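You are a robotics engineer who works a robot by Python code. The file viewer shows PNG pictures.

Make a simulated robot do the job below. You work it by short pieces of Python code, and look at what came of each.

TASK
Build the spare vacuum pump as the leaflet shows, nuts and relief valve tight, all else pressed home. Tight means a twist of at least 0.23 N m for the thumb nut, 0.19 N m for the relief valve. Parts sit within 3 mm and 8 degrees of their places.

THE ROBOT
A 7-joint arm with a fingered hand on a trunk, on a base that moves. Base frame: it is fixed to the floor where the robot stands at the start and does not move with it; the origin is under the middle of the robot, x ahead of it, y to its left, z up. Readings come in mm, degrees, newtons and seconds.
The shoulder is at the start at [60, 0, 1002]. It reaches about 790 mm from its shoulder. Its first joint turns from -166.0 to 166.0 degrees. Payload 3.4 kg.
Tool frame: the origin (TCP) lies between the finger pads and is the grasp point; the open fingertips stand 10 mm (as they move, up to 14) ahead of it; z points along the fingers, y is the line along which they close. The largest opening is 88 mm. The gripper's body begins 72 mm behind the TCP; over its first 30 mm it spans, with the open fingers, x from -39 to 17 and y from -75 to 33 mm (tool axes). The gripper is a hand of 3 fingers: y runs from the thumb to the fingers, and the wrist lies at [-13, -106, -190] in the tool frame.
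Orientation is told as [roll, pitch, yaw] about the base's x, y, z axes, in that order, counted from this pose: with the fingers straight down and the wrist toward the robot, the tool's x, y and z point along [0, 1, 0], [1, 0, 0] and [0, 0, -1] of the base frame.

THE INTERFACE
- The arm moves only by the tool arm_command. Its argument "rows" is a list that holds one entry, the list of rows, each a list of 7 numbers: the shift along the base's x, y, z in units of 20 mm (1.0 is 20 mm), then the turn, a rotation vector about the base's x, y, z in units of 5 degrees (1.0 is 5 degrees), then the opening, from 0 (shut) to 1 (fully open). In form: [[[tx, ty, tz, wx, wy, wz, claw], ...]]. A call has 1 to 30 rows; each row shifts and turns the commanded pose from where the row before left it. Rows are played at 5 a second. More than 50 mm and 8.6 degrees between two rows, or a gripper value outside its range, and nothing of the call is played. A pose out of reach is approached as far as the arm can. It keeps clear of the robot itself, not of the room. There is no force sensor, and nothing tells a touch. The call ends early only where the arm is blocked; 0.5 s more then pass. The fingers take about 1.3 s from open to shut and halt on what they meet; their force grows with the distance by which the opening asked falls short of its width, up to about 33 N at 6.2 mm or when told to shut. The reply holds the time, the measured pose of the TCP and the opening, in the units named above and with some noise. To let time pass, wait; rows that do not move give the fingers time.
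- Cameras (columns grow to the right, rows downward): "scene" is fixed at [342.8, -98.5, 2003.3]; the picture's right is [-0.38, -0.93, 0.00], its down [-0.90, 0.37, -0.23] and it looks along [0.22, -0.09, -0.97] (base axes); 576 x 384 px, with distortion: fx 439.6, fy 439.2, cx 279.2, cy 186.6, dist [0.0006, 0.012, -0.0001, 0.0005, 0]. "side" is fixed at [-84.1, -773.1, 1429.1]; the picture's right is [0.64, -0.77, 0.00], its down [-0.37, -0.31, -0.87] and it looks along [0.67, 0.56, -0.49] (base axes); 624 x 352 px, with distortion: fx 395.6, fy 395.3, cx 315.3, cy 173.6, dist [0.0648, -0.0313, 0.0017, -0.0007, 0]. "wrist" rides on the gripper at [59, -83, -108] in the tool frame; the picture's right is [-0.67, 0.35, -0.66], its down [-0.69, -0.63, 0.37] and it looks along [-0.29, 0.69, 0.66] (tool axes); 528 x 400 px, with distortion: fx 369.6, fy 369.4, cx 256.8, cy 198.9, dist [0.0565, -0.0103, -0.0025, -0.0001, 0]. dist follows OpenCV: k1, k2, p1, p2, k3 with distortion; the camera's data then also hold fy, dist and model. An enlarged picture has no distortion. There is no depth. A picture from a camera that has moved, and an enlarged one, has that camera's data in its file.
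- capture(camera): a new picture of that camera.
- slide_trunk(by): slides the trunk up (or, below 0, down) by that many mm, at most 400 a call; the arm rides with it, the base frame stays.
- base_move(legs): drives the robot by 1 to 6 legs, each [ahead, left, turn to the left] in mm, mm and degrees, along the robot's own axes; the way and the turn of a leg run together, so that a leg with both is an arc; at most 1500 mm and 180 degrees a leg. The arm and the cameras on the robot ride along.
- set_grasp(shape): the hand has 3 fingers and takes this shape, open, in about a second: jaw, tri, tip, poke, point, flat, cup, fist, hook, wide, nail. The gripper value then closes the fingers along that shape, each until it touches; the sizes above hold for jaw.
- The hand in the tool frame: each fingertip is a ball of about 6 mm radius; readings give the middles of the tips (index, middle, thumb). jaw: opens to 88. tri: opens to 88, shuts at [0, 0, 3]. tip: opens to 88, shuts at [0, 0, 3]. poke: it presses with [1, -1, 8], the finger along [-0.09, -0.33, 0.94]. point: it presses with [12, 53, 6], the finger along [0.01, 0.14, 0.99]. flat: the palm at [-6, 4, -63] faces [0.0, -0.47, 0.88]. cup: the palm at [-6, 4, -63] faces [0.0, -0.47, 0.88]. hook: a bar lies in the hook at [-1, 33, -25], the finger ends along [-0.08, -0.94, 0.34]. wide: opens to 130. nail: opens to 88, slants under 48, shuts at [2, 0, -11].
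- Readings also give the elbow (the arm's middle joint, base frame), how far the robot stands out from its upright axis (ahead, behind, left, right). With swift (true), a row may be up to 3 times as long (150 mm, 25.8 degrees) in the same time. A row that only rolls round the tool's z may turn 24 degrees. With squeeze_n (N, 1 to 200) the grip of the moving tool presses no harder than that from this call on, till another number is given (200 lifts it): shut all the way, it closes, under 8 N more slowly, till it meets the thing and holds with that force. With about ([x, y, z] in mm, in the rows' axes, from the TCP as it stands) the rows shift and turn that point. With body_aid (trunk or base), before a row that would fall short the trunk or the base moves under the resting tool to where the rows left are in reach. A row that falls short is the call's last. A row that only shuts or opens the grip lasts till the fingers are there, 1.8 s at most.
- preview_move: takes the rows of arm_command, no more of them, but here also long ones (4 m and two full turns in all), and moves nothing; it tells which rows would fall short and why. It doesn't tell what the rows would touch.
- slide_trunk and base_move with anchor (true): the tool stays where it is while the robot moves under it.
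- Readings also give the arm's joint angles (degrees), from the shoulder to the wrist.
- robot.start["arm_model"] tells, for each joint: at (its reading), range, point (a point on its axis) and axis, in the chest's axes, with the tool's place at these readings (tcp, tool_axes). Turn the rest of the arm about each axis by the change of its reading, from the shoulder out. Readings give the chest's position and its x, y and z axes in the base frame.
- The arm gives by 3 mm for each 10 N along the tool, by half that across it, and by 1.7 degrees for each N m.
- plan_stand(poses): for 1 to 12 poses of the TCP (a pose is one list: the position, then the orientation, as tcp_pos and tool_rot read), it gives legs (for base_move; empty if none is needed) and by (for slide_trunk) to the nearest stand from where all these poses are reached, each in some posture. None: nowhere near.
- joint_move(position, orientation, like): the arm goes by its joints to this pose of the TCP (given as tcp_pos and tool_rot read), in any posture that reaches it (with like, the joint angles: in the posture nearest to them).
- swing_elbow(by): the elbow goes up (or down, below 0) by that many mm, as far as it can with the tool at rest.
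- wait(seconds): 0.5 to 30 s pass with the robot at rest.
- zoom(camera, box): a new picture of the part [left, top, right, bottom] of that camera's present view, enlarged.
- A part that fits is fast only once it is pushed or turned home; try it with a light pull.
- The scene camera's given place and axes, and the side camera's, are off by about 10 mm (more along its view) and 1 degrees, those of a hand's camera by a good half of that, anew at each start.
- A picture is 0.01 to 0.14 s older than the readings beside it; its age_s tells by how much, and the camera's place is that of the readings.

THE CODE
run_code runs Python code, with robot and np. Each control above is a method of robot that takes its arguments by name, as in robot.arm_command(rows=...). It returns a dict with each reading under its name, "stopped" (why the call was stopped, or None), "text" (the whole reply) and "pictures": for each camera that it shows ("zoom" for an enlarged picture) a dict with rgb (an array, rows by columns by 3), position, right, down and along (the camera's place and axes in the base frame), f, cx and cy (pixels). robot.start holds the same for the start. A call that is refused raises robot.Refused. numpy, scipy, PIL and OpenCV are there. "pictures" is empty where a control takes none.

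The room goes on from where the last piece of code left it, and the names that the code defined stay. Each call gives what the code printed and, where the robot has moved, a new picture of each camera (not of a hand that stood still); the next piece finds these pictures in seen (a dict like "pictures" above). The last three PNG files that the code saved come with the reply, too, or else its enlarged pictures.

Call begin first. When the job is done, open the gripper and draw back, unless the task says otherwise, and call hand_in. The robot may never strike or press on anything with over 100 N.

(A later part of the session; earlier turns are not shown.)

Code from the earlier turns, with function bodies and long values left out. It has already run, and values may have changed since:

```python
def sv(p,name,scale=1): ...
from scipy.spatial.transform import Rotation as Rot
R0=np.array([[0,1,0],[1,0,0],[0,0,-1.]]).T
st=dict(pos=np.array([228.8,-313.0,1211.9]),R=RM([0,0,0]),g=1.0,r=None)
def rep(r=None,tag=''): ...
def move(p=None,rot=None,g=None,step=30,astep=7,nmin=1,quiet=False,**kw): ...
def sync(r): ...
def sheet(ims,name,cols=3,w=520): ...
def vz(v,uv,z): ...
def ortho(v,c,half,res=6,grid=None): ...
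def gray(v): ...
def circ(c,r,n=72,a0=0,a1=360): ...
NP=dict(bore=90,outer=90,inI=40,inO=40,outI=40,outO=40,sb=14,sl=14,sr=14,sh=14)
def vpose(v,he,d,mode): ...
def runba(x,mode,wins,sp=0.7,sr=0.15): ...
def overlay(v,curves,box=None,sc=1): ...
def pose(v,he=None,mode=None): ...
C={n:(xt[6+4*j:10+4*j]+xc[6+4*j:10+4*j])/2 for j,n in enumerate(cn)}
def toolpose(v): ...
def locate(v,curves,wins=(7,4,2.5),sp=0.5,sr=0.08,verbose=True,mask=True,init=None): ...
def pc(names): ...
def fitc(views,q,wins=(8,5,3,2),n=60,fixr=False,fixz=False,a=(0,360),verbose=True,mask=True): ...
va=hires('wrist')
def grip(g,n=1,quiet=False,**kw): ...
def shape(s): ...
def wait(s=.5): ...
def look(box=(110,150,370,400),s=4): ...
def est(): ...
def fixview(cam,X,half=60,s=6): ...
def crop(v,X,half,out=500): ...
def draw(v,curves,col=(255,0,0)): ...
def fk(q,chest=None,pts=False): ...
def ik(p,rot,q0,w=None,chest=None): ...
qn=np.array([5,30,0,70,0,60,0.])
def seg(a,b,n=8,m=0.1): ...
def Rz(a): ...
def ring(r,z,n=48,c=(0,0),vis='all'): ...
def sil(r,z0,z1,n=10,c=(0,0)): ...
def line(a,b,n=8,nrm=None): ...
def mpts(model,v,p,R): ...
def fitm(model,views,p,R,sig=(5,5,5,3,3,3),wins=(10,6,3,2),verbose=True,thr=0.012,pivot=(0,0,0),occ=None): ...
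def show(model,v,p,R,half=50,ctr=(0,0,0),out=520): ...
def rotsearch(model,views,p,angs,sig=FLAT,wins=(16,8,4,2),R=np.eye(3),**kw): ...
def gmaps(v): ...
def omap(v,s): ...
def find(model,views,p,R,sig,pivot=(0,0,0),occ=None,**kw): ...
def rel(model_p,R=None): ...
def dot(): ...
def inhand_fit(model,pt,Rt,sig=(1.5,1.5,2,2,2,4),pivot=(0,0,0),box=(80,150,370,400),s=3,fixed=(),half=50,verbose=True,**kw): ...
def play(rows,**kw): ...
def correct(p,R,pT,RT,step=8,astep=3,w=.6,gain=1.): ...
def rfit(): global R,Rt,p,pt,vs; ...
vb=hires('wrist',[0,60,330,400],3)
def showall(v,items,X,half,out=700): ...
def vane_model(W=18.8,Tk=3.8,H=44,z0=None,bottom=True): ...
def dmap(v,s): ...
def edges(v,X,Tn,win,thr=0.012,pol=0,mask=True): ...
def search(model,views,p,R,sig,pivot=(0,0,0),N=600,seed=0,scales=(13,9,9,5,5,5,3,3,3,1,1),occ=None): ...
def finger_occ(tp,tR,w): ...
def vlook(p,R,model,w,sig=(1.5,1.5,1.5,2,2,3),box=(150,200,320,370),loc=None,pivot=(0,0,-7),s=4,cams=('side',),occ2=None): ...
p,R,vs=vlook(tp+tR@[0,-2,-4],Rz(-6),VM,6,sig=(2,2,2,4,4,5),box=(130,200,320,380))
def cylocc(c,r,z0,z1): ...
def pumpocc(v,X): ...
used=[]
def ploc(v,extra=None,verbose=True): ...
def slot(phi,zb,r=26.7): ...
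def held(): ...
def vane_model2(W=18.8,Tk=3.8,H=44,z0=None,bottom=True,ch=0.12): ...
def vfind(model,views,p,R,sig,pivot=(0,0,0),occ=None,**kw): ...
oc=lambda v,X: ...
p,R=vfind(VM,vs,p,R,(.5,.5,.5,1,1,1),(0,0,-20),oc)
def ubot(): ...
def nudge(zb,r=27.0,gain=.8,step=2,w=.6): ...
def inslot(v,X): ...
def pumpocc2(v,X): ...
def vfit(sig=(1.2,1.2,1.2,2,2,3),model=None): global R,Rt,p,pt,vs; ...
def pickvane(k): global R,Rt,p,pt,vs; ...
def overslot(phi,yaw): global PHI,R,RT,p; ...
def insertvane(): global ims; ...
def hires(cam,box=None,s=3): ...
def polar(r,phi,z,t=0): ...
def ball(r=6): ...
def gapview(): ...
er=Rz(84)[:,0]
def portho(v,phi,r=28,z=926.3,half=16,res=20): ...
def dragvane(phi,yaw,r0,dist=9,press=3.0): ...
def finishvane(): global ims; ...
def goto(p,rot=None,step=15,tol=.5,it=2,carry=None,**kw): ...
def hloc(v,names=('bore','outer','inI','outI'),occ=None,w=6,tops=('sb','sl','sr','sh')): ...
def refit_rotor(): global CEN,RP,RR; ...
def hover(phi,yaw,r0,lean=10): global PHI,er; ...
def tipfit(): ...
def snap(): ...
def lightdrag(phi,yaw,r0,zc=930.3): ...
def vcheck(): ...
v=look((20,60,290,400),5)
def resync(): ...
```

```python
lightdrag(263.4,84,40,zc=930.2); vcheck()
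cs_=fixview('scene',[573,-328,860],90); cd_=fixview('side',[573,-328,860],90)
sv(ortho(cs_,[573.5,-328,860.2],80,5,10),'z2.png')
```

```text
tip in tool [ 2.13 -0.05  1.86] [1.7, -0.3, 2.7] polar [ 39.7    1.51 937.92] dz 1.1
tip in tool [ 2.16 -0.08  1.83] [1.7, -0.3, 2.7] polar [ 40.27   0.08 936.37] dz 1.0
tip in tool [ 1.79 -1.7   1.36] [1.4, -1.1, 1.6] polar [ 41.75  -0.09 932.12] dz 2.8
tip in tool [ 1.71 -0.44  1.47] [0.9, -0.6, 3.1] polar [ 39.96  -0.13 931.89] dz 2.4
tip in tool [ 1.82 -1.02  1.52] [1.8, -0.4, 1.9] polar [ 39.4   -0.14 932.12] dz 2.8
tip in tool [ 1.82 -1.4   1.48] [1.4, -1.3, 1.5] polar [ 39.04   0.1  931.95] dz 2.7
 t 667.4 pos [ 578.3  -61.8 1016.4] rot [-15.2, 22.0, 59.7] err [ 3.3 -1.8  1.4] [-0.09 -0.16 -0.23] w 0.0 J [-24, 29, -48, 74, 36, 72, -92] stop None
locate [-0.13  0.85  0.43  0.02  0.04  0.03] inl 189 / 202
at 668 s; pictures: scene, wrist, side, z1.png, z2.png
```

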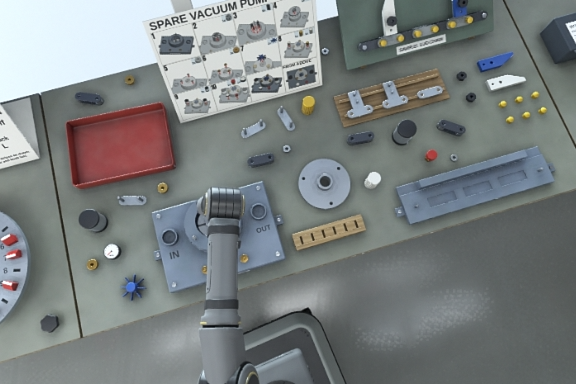

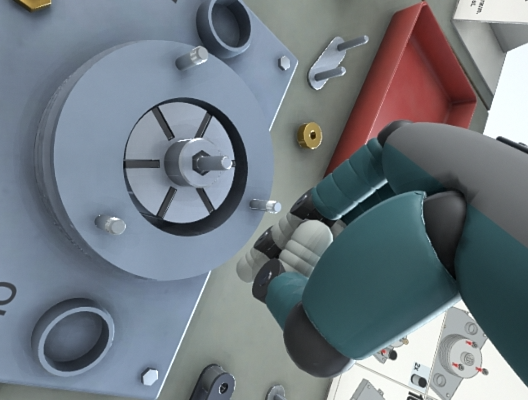

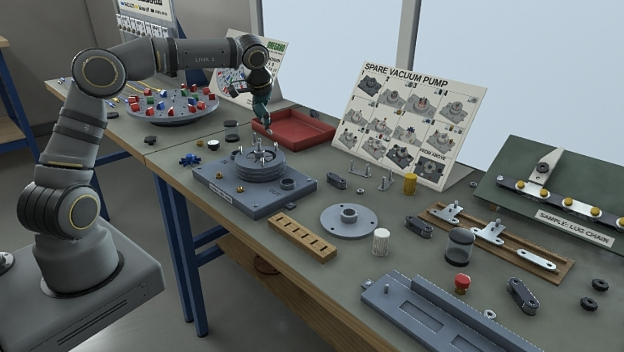

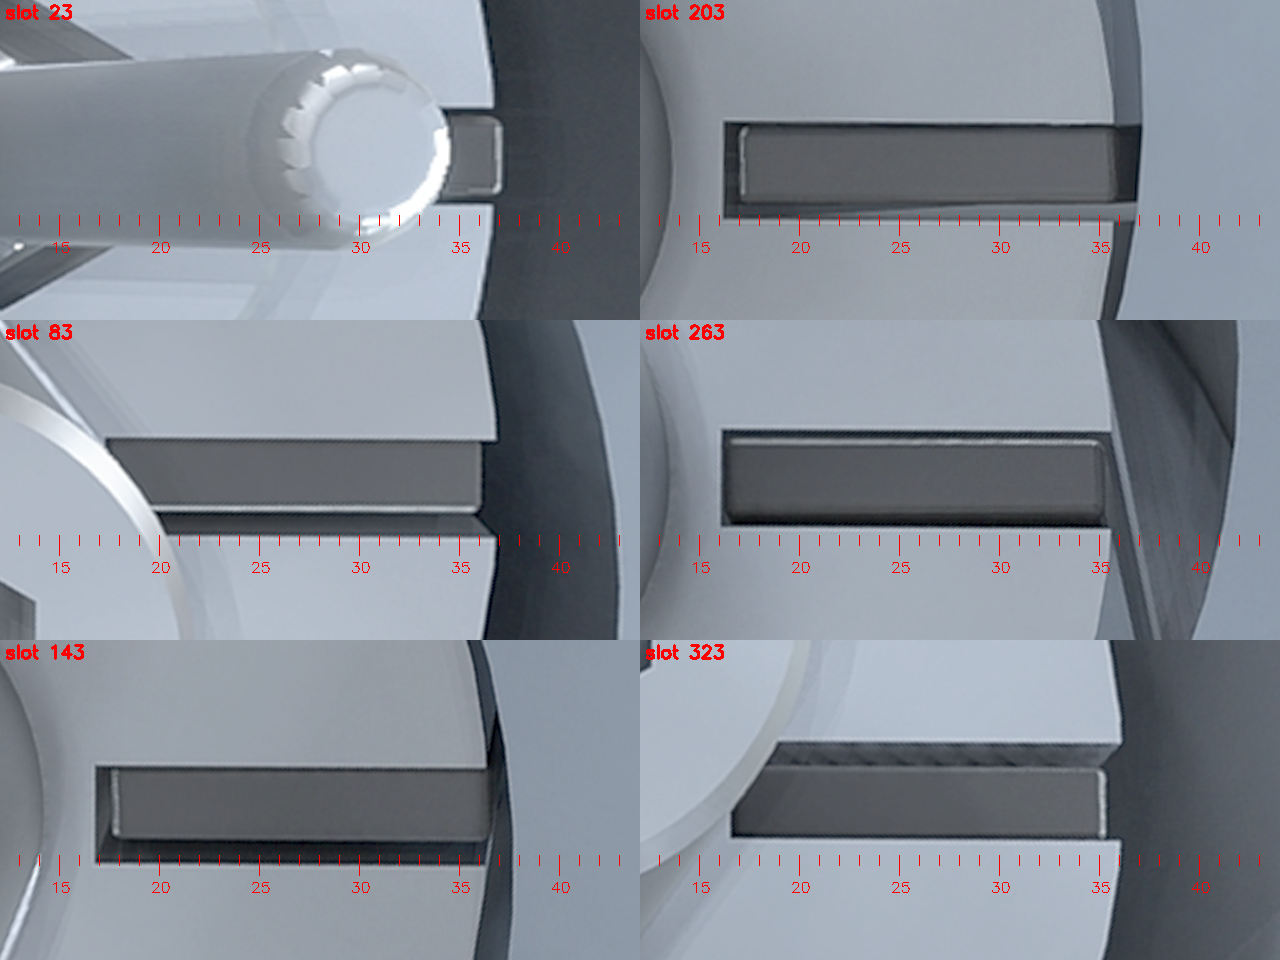

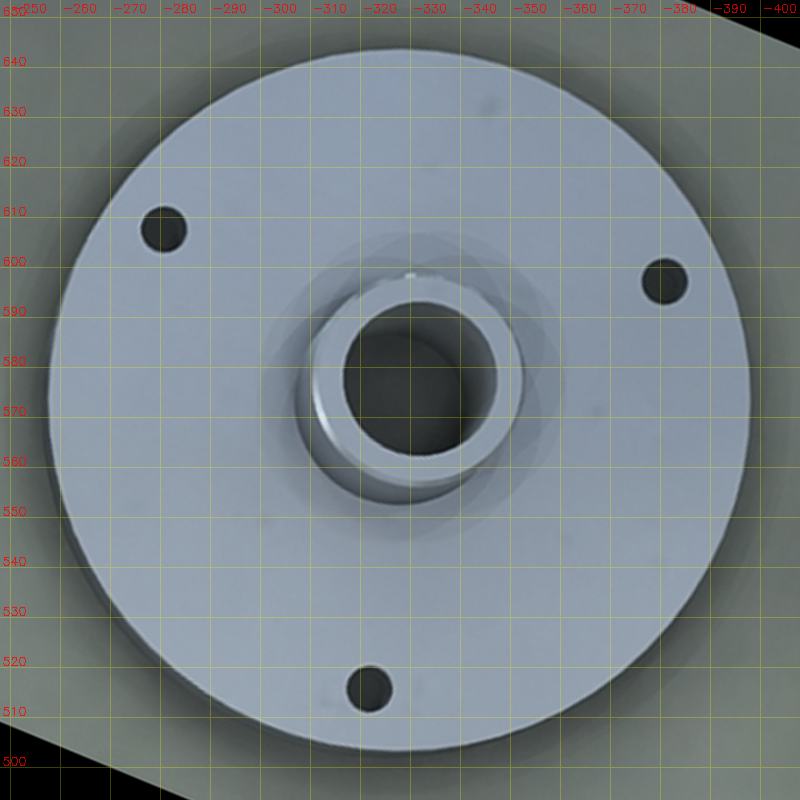

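```python
resync()
move([560,-120,1040],[0,0,0],step=20,quiet=True); shape('tri'); grip(.72)
move([573,-328,1000],[0,0,-60],step=25); move([573,-328,915],step=15); wait()
v=hires('wrist',[0,120,370,400],3)
cb=fitc([v,cs_,cd_,vb,va],[573.5,-328,880,15.2],mask=False); ch=fitc([v,cs_,cd_,va],[607.6,-280.8,860.2,4.6],wins=(5,3,2),mask=False)
COV=[ring(70.05,10,120),ring(70,0,90,vis='front'),ring(15.2,30,40),ring(21,29.2,40,vis='front'),ring(21,10,40,vis='front')]+[ring(4.6,10,20,c=(Rz(120*k)@[58,0,0])[:2]) for k in range(3)]
cp,cR=find(COV,[v,cs_,cd_],[573.5,-328,850.2],Rz(54),(2,2,.5,.3,.3,2))
sv(show(COV,v,cp,cR,90,(0,0,15),800),'z1.png')
```

```text
tri 80.9 [[5.9, 44.0, 4.3], [-6.6, 46.7, 4.0], [-0.4, -46.6, 1.5]]
grip 0.72 w 64.4 [[6.3, 38.1, 3.3], [-6.9, 38.0, 2.4], [0.2, -39.0, 2.7]]
 t 675.0 pos [ 572.9 -328.3 1001.5] rot [0.0, 0.4, -60.0] err [-0.1 -0.3  1.5] [ 0.35  0.2  -0.  ] w 64.8 J [-6, 52, -73, 64, 45, 57, 8] stop None
 t 676.6 pos [ 572.3 -327.9  916.3] rot [0.0, 0.4, -59.9] err [-0.7  0.1  1.3] [0.35 0.2  0.1 ] w 64.8 J [-8, 57, -68, 75, 50, 44, 4] stop None
circle [ 573.52 -328.    879.93   15.12] inl 213 / 237
circle [ 607.58 -280.72  859.85    4.63] inl 219 / 240
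fit [ 573.56 -328.03  849.84] rpy [-0.21 -0.04 54.02] inl [(112, 167), (261, 270), (242, 295)]
at 677 s; pictures: scene, wrist, side, z1.png
```

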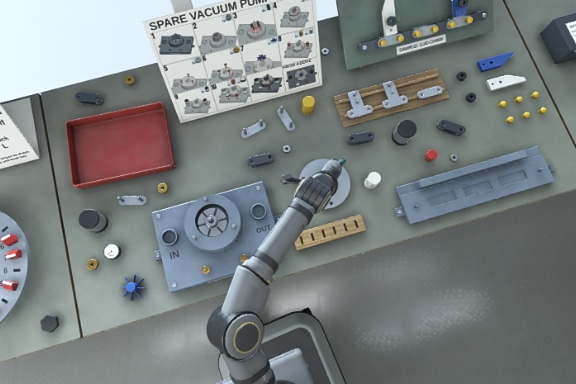

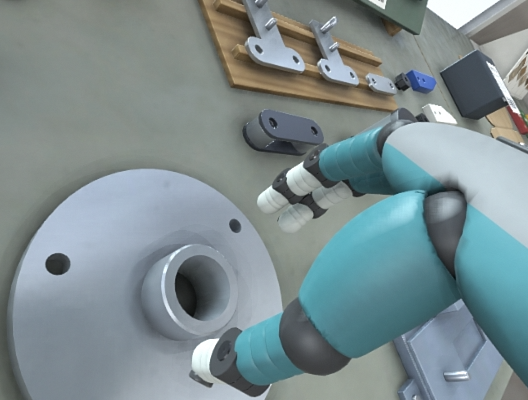

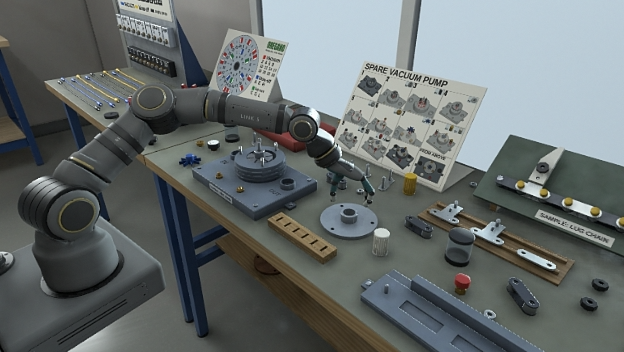

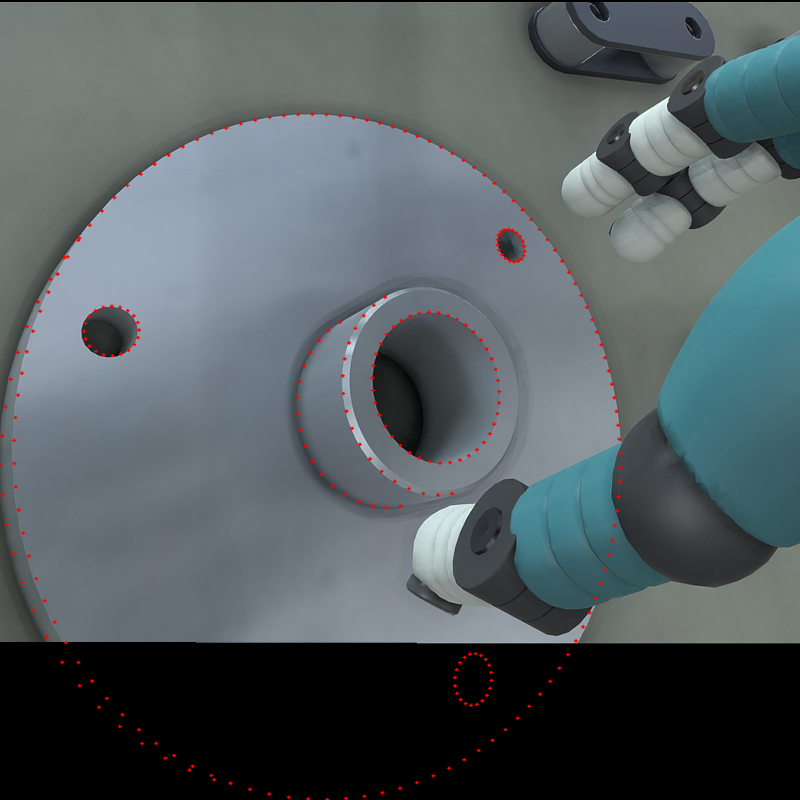

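```python
def objloc(v,model,p,R,w,**kw):
    X,Tn=mpts(model,v,p,R); X=p+X@R.T; Tn=Tn@R.T; k=~finger_occ(*toolpose(v),w)(v,X)
    return locate(v,[(X[k],Tn[k])],wins=(10,6,3,2),**kw)
cp=np.array([573.5,-328,850.0]); cR=Rz(54)
goto([573.5,-328,873],step=10)
for i in range(2):
    v=look((40,130,370,400),3); objloc(v,COV,cp,cR,38); tp,tR=toolpose(v); e=np.array([573.5,-328,872.3])-tp; print(e)
    if np.linalg.norm(e)<.6: break
    move(st['pos']+e,quiet=True); wait(.6)
pt,Rt=tR.T@(cp-tp),tR.T@cR
grip(0,squeeze_n=20); wait(1); print(st['r']['fingertips']); rep()
def cfit(loc=False,fixed=()):
    global pt,Rt,p,R,vs
    v=look((0,100,370,400),3)
    if loc: loc(v)
    tp,tR=toolpose(v); p,R=tp+tR@pt,tR@Rt; vs=[v]+[fixview(c,p+[0,0,10],85) for c in fixed]
    p,R=find(COV,vs,p,R,(1.5,1.5,1.5,1.5,1.5,3),(0,0,19),occ=finger_occ(tp,tR,24)); pt,Rt=tR.T@(p-tp),tR.T@R
    print('   pivot in tool',pt+Rt@[0,0,19],'rel',Rot.from_matrix(R0@Rt).as_euler('xyz',degrees=True),'w',st['r']['grip_width'],st['r']['fingertips'],'dz',round(tp[2]-st['pos'][2],1))
cfit()
for k in range(2):
    move(st['pos']+[0,0,6],step=2,quiet=True); wait(); cfit()
sheet([show(COV,k,p,R,90,(0,0,15),600) for k in vs+[fixview('side',p+[0,0,10],90)]],'z1.png',2,600)
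```

```text
goto [ 573.5 -328.   873. ] at [ 573.29 -326.06  872.5 ] [  0.06   0.36 -59.99] cmd [ 575.03 -327.07  872.82] w 64.8 J [-8, 59, -64, 78, 52, 39, 3]
locate [-0.29 -1.4   0.05 -0.03 -0.03 -0.03] inl 115 / 131
[ 0.48 -0.48 -0.31]
locate [-0.35 -0.33 -0.42 -0.01 -0.04 -0.02] inl 113 / 129
[-0.11  0.65  0.06]
grip 0 w 31.4 [[8.0, 22.2, 4.1], [-6.8, 22.7, 4.2], [0.4, -25.1, 3.2]]
[[8.0, 22.2, 4.1], [-7.2, 21.8, 4.5], [0.6, -24.6, 2.7]]
 t 687.4 pos [ 573.7 -326.9  872.7] rot [0.1, 0.3, -59.8] err [-1.7  -0.01  0.13] [0.31 0.06 0.2 ] w 31.7 J [-8, 59, -64, 78, 52, 39, 3] stop None
fit [ 574.15 -324.72  850.44] rpy [ 0.01  0.03 53.93] inl [(126, 142)]
   pivot in tool [ 1.05 -1.58  3.32] rel [ -0.25   0.21 113.8 ] w 31.7 [[8.0, 22.2, 4.1], [-7.2, 21.8, 4.5], [0.6, -24.6, 2.7]] dz 0.2
fit [ 574.47 -323.3   854.52] rpy [ 0.13 -0.23 50.92] inl [(123, 140)]
   pivot in tool [ 1.17 -1.65  3.56] rel [ -0.21  -0.03 110.89] w 29.9 [[6.7, 21.6, 4.0], [-7.8, 20.9, 4.2], [2.6, -25.3, 3.0]] dz -1.5
fit [ 573.77 -325.78  862.8 ] rpy [ 0.21 -0.26 53.62] inl [(124, 136)]
   pivot in tool [ 0.21 -1.64  3.52] rel [ -0.09  -0.07 113.6 ] w 29.4 [[6.8, 21.8, 2.9], [-7.8, 20.9, 4.2], [-1.4, -24.8, 1.9]] dz 0.8
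at 691 s; pictures: scene, wrist, side, z1.png
```

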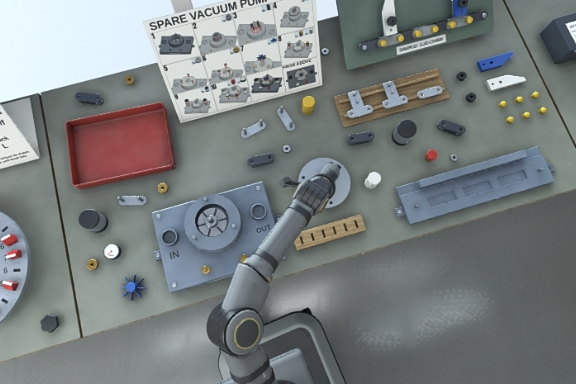

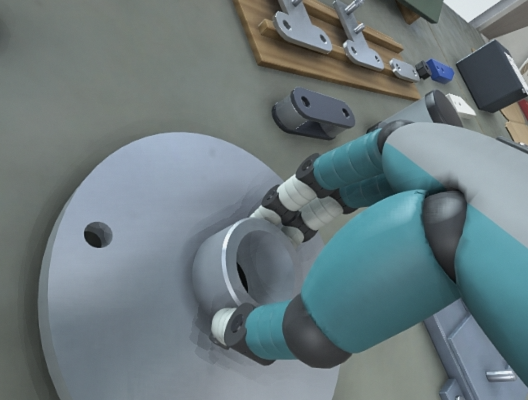

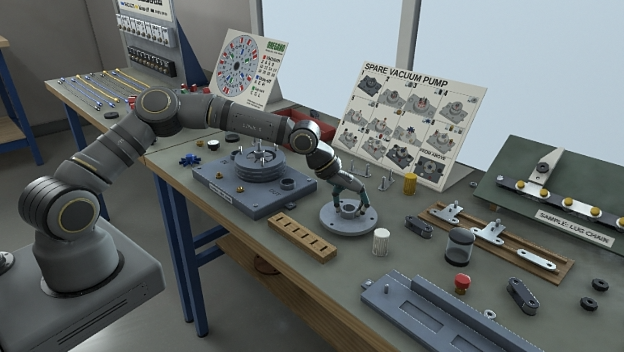

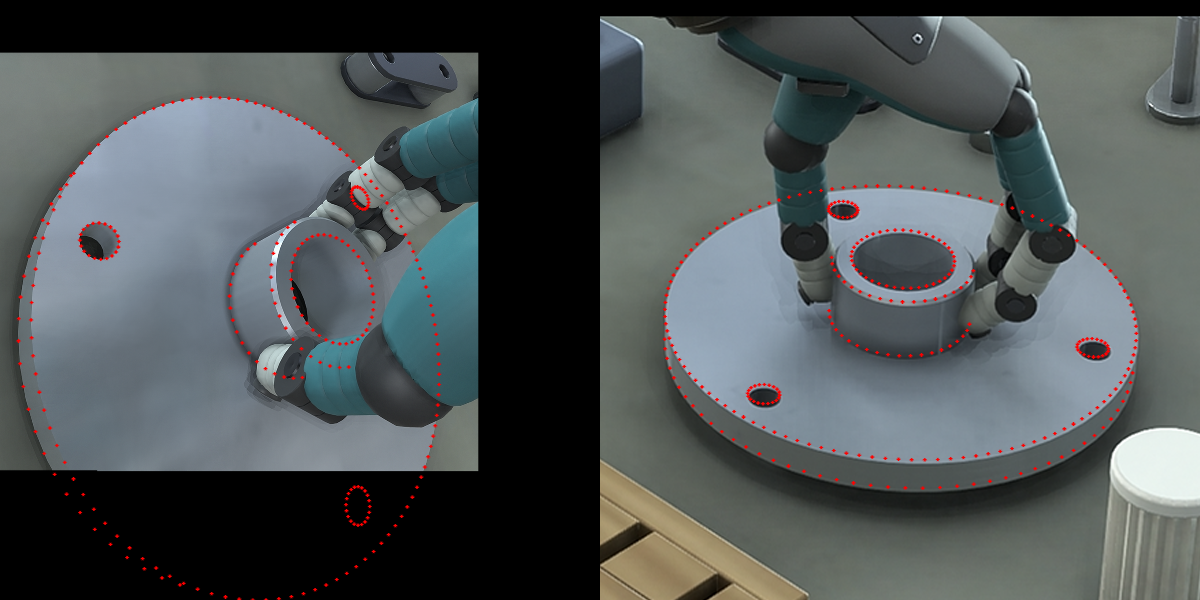

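```python
move(st['pos']+[0,0,125],step=12); cfit()
move([575,-15,st['pos'][2]],[0,0,0],step=14,astep=3); wait(1)
def coverocc(v,X):
    pp,RR_=held(); return cylocc(pp[:2],71,pp[2],pp[2]+10)(v,X)
NP['botI']=40
def cloc(v): return hloc(v,names=('outer','inI','outI','inO','outO'),occ=coverocc,w=24,tops=())
cfit(fixed=('side','scene'))
sheet([show(COV,k,p,R,100,(0,0,-10),520) for k in vs],'z1.png',3,520)
```

```text
t 693.4 pos [ 575.7 -325.2 1010.8] rot [-0.1, 0.5, -59.9] err [0.3  1.69 1.23] [0.38 0.34 0.1 ] w 28.6 J [-6, 52, -73, 63, 44, 58, 8] stop None
fit [ 574.25 -322.92  988.65] rpy [ 0.76  0.37 53.66] inl [(117, 131)]
   pivot in tool [ 0.62 -1.56  3.79] rel [  0.28   0.52 113.64] w 28.6 [[7.3, 21.9, 4.1], [-7.8, 20.9, 4.2], [-0.1, -24.7, 2.8]] dz 1.9
 t 699.1 pos [ 573.5  -14.7 1012.7] rot [0.2, 0.3, 0.1] err [-1.5   0.3   3.13] [0.2 0.3 0.1] w 29.6 J [-56, 20, -72, 98, 37, 43, -28] stop None
fit [571.77 -12.58 989.06] rpy [  0.22  -0.52 113.12] inl [(38, 83), (239, 264), (138, 179)]
   pivot in tool [ 0.74 -1.77  4.6 ] rel [ -0.06  -0.15 113.1 ] w 29.5 [[7.6, 22.1, 3.3], [-7.8, 20.9, 4.2], [-1.3, -25.2, 2.5]] dz 3.1
at 700 s; pictures: scene, wrist, side, z1.png
```

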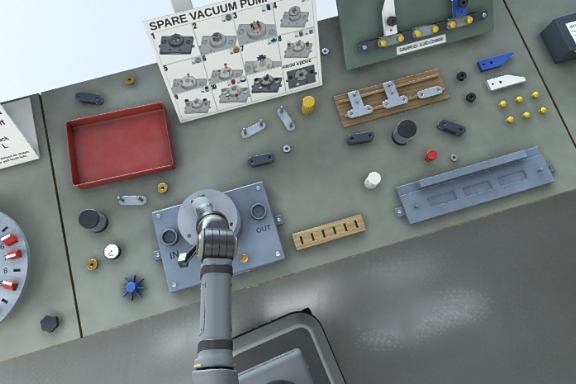

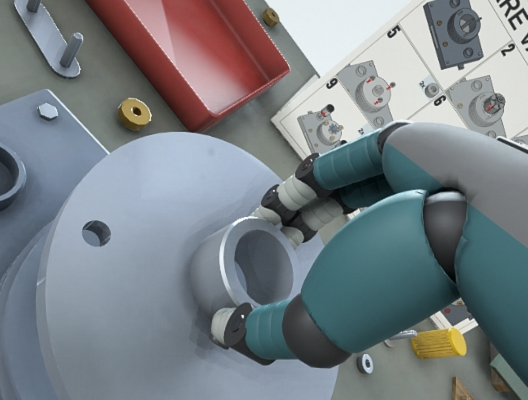

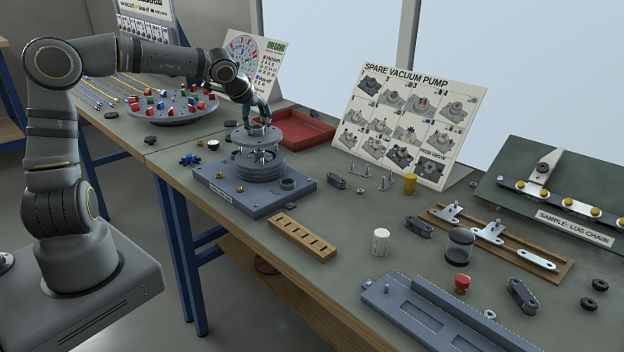

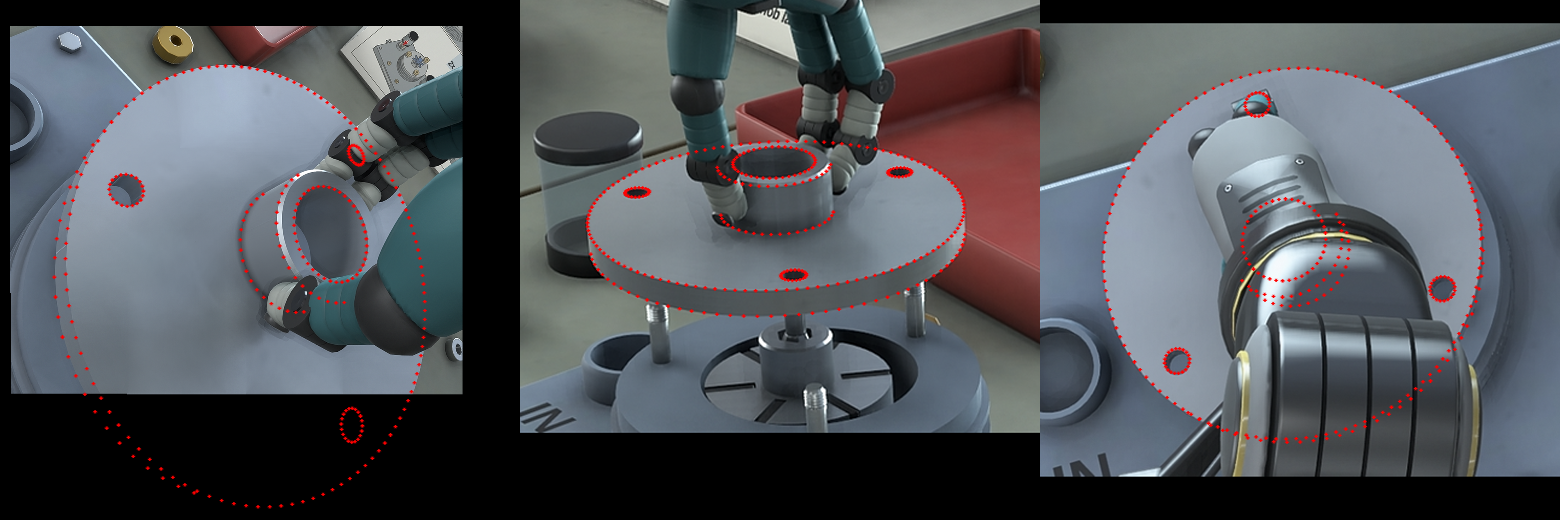

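```python
CEN=np.array([574.8,-14.7])
def cfit2():
    global pt,Rt,p,R,vs
    tp,tR=est(); p,R=tp+tR@pt,tR@Rt; vs=[fixview(c,p+[0,0,10],85) for c in ('side','scene')]
    p,R=find(COV,vs,p,R,(1.2,1.2,1.2,1,1,2.5),(0,0,19),occ=finger_occ(tp,tR,24)); pt,Rt=tR.T@(p-tp),tR.T@R
    print('   holes-studs',[np.round((p+R@Rz(120*k)@[58,0,0])-C[n][:3],1).tolist() for k,n in enumerate(('sl','sr','sb'))],'pivot',pt+Rt@[0,0,19],'w',st['r']['grip_width'],st['r']['fingertips'][2],'dz',round(tp[2]-st['pos'][2],1))
for z in (962,957,956):
    correct(p,R,[*CEN,z],Rz(114),step=6,w=.8); cfit2()
sheet([show(COV,k,p,R,100,(0,0,-10),700) for k in vs],'z1.png',2,700)
```

```text
fit [576.18 -14.61 960.69] rpy [ -0.1    0.09 114.46] inl [(248, 263), (150, 178)]
   holes-studs [[1.0, -0.2, 6.9], [1.8, -0.1, 7.0], [1.3, 0.6, 7.1]] pivot [-0.1  -1.98  4.26] w 29.5 [-1.3, -25.2, 2.5] dz 1.4
fit [574.6  -14.76 956.38] rpy [ -0.14   0.12 113.49] inl [(248, 262), (147, 181)]
   holes-studs [[0.3, 0.0, 2.5], [-0.5, 0.3, 2.7], [-0.4, -0.5, 2.8]] pivot [-0.   -1.02  4.64] w 29.5 [0.1, -25.1, 3.2] dz 1.2
fit [574.59 -14.16 955.75] rpy [ -0.13   0.15 114.01] inl [(248, 261), (151, 185)]
   holes-studs [[-0.2, 0.4, 1.9], [-0.1, 0.6, 2.1], [-0.3, 0.6, 2.2]] pivot [ 0.29 -1.07  4.23] w 29.5 [0.1, -25.1, 3.2] dz 0.5
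at 705 s; pictures: scene, wrist, side, z1.png
```

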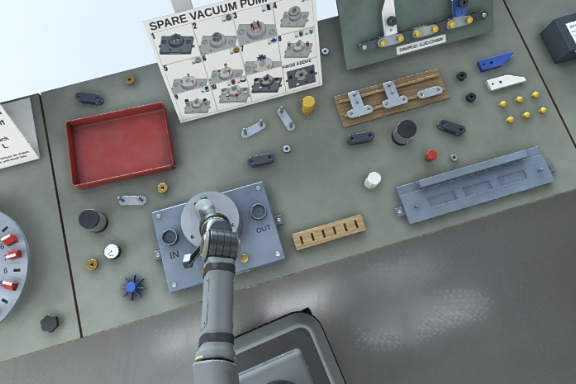

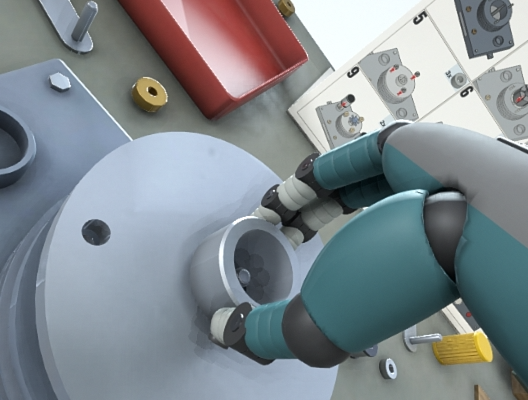

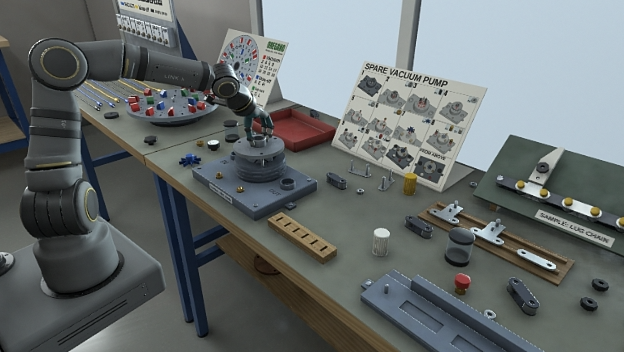

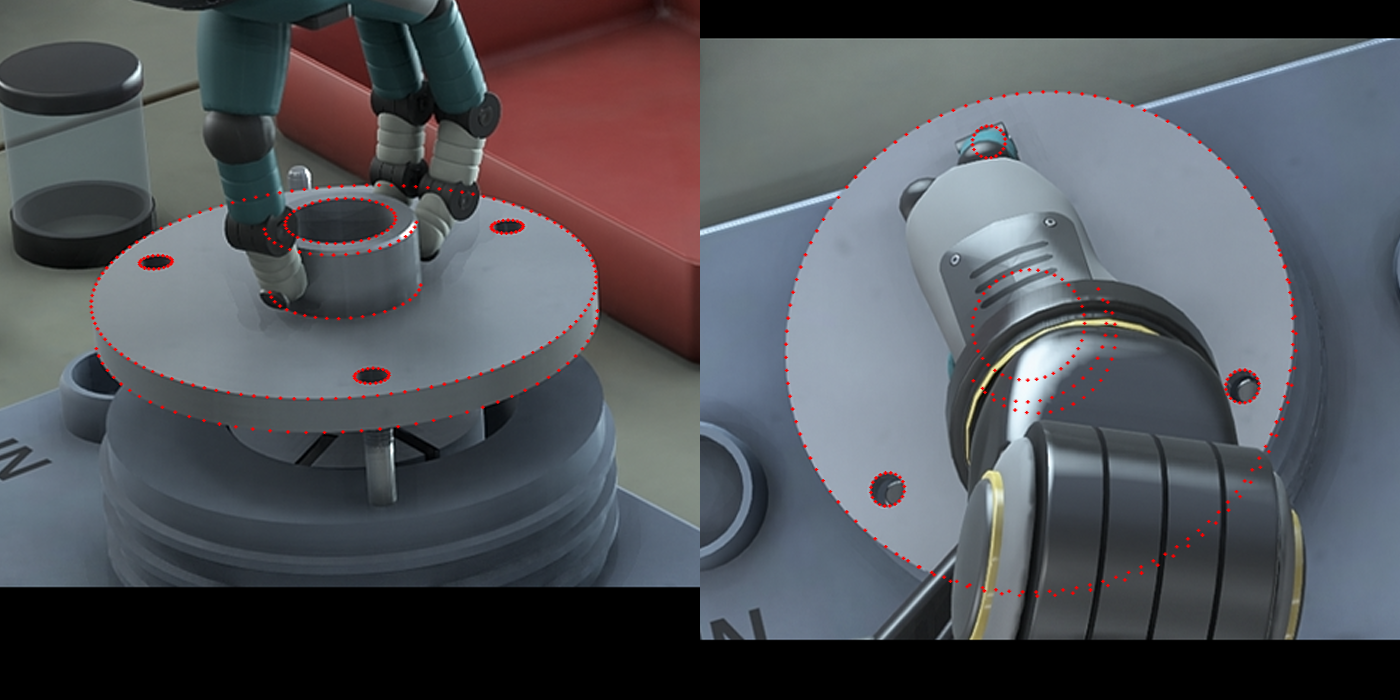

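```python
for z in (951,944,936,929):
    move(st['pos']+np.r_[.7*(CEN-p[:2]),z-p[2]],step=2,quiet=True); wait(); cfit2()
    if abs(p[2]-z)>1.5 or R[2,2]<np.cos(np.radians(1.5)): print('held up'); break
sheet([show(COV,k,p,R,100,(0,0,0),700) for k in vs],'z1.png',2,700)
```

```text
fit [574.77 -15.03 951.23] rpy [ -0.12   0.13 113.97] inl [(255, 267), (151, 175)]
   holes-studs [[0.1, -0.4, -2.6], [0.0, -0.2, -2.4], [-0.2, -0.3, -2.3]] pivot [ 0.6  -1.05  4.21] w 29.5 [0.1, -25.1, 3.2] dz 0.7
fit [574.69 -14.53 944.35] rpy [  0.67   2.21 113.58] inl [(237, 252), (152, 181)]
   holes-studs [[0.4, 0.2, -11.6], [-0.4, 0.6, -7.6], [-0.3, -0.2, -8.8]] pivot [ 2.25 -1.47  4.07] w 29.1 [1.0, -25.1, 2.5] dz 0.9
fit [574.77 -14.32 935.51] rpy [  0.49   1.73 113.8 ] inl [(231, 246), (148, 174)]
   holes-studs [[0.2, 0.3, -20.0], [-0.1, 0.6, -16.8], [-0.2, 0.2, -17.8]] pivot [ 1.36 -1.72  4.19] w 29.6 [0.0, -24.2, 1.3] dz 0.6
fit [574.62 -14.96 929.69] rpy [  0.18   0.99 113.53] inl [(244, 263), (143, 169)]
   holes-studs [[0.3, -0.2, -25.0], [-0.5, 0.1, -23.3], [-0.4, -0.7, -23.7]] pivot [ 1.61 -1.21  4.13] w 29.6 [0.0, -24.2, 1.3] dz 1.2
at 712 s; pictures: scene, wrist, side, z1.png
```

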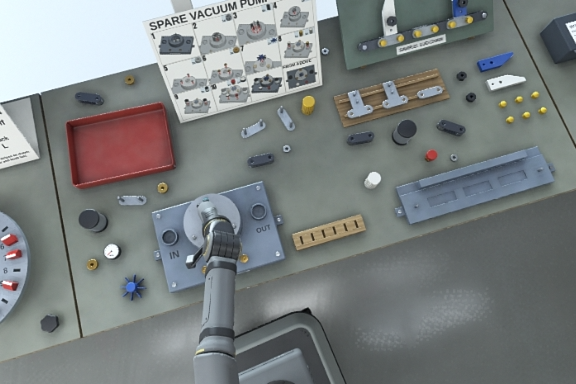

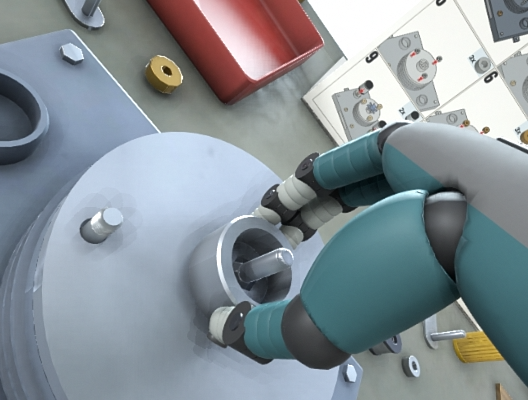

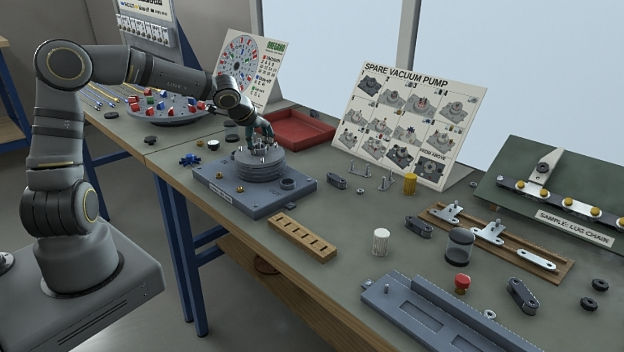

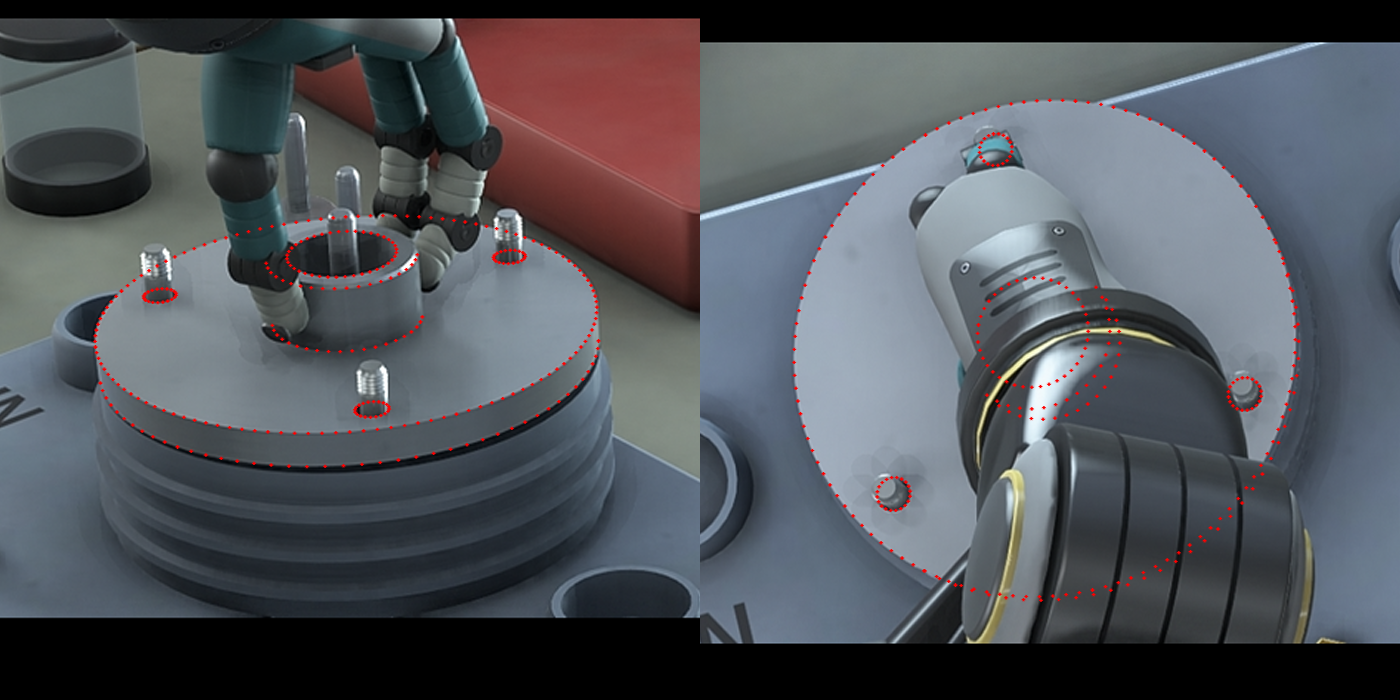

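```python
move(st['pos']+[0,0,-5],step=1.5,quiet=True); wait(); cfit2()
grip(.66); wait(); move(st['pos']+[0,0,-4],step=1.5,quiet=True); wait(); rep()
move(st['pos']+[0,0,70],step=12,quiet=True); resync(); move([530,-30,1020],[0,0,0],step=20); wait()
v=hires('wrist',[0,60,330,400],3); vs=[fixview(c,[*CEN,940],85) for c in ('side','scene')]
CP,CRR=find(COV,vs,[*CEN,928.2],Rz(114),(.5,.5,1,.5,.5,1))
sheet([show(COV,k,CP,CRR,100,(0,0,0),700) for k in (v,vs[0])],'z1.png',2,700)
```

```text
fit [574.68 -14.   928.26] rpy [ -0.11  -0.08 113.74] inl [(230, 257), (137, 164)]
   holes-studs [[0.2, 0.7, -25.4], [-0.2, 1.0, -25.5], [-0.3, 0.5, -25.4]] pivot [ 1.54 -1.3   3.33] w 29.6 [0.0, -24.2, 1.3] dz 4.0
grip 0.66 w 58.4 [[6.6, 35.5, 3.6], [-6.4, 35.2, 2.6], [0.0, -36.2, 2.3]]
 t 717.1 pos [574.7 -15.4 947. ] rot [-0.2, -0.4, 1.1] err [-2.43  2.12  4.39] [ 0.1  -0.29  0.18] w 57.7 J [-47, 22, -61, 105, 46, 32, -39] stop None
 t 720.3 pos [ 531.1  -29.4 1021.2] rot [-0.1, 0.0, 0.1] err [1.1 0.6 1.2] [-0.1 -0.   0.1] w 57.7 J [-86, 9, -98, 107, 24, 40, -24] stop None
fit [574.65 -14.03 928.28] rpy [ -0.08  -0.06 113.71] inl [(270, 287), (159, 199)]
at 721 s; pictures: scene, wrist, side, z1.png
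```

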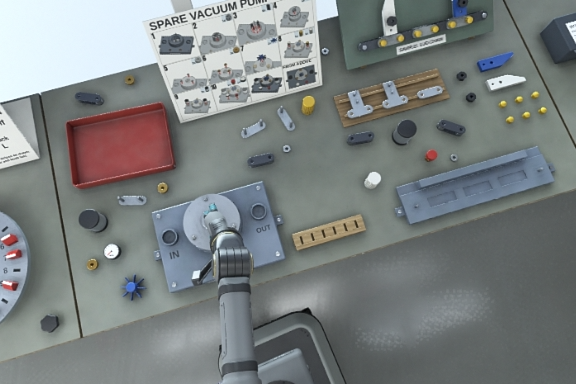

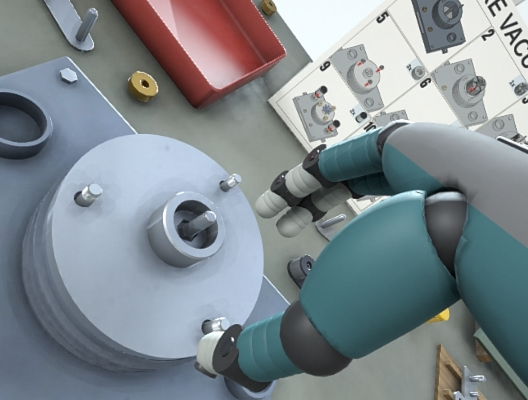

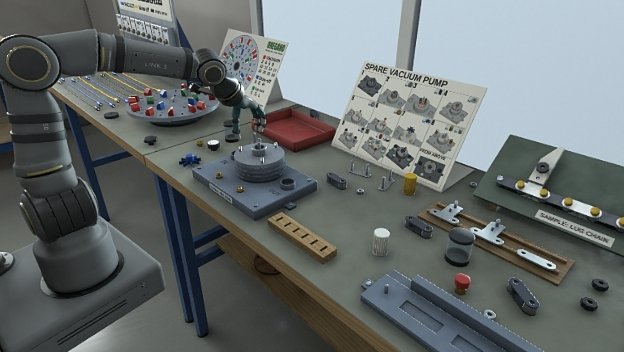

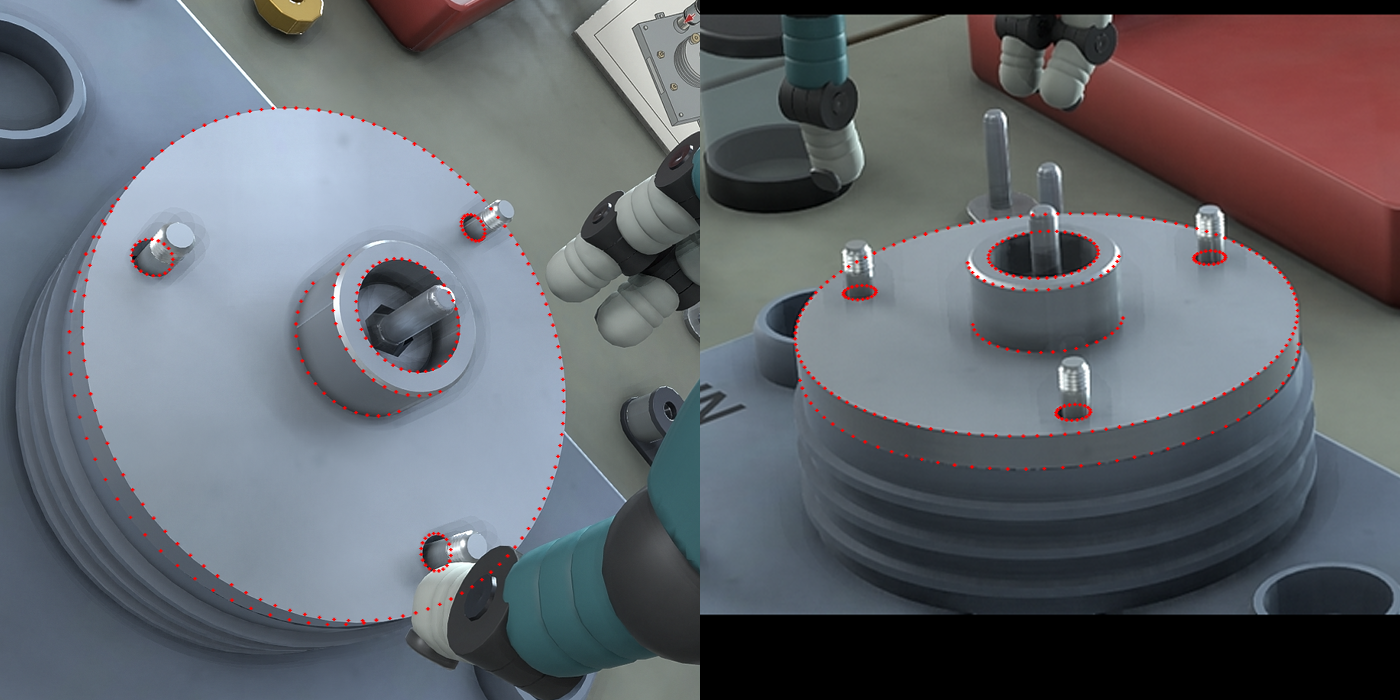

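```python
def tidy(p=None,rot=None):
    cp_=np.array(st['r']['chest position']); p=np.array(p if p is not None else [cp_[0]+560,cp_[1]-30,1150],float); rot=[0,0,0] if rot is None else rot
    move([*st['pos'][:2],max(st['pos'][2],1060)],step=25,quiet=True); move(p,rot,step=30,quiet=True)
    if abs(st['r']['joint angles'][2])>20:
        q,e=ik(p,rot,qn); r=robot.joint_move(position=[float(a) for a in p],orientation=[float(a) for a in rot],like=[float(a) for a in q]); st['r']=r
        if r['stopped']: raise RuntimeError(r['text'])
    wait(); resync(); rep()
tidy()
hs=hires('scene',[60,30,480,310],5); hd=hires('side',[170,110,520,340],5)
S0=dict(cam='scene',f=439.6,cx=279.2,cy=186.6)
G={}
for n,uv,z in (('sp1',(287,149),858),('sp2',(454,157),858),('sp3',(325,51),858),('nut1',(163,187),862),('nut2',(92,264),862),('nut3',(130,80),862),('fan',(132,287),875),('gauge',(111,251),875),('valve',(432,155),885),('white',(373.5,178),905),('yellow',(308.6,101.5),905),('bowl1',(90,219),920),('bowl2',(406,128),920)):
    G[n]=vz(S0,uv,z); print(n,G[n])
sheet([ortho(hs,G[n],32,5,10) for n in G],'z1.png',5,320)
sheet([crop(hd,G[n]-[0,0,(G[n][2]-850)/2],45,320) for n in G],'z2.png',5,320)
```

```text
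t 725.9 pos [ 590.8  -29.3 1149.9] rot [0.2, 0.0, 0.0] err [ 0.39 -0.39 -0.23] [-0.06 -0.    0.1 ] w 57.7 J [4, 15, -3, 64, 5, 65, -7] stop None
sp1 [ 703.33 -272.41  858.  ]
sp2 [ 505.57 -690.34  858.  ]
sp3 [ 942.74 -494.31  858.  ]
nut1 [729.76  80.05 862.  ]
nut2 [604.47 315.48 862.  ]
nut3 [1069.13   65.82  862.  ]
fan [507.56 233.86 875.  ]
gauge [614.67 256.32 875.  ]
valve [ 529.31 -624.07  885.  ]
white [ 527.83 -443.56  905.  ]
yellow [ 792.77 -373.13  905.  ]
bowl1 [700.87 267.83 920.  ]
bowl2 [ 617.14 -578.65  920.  ]
at 726 s; pictures: scene, wrist, side, z1.png, z2.png
```

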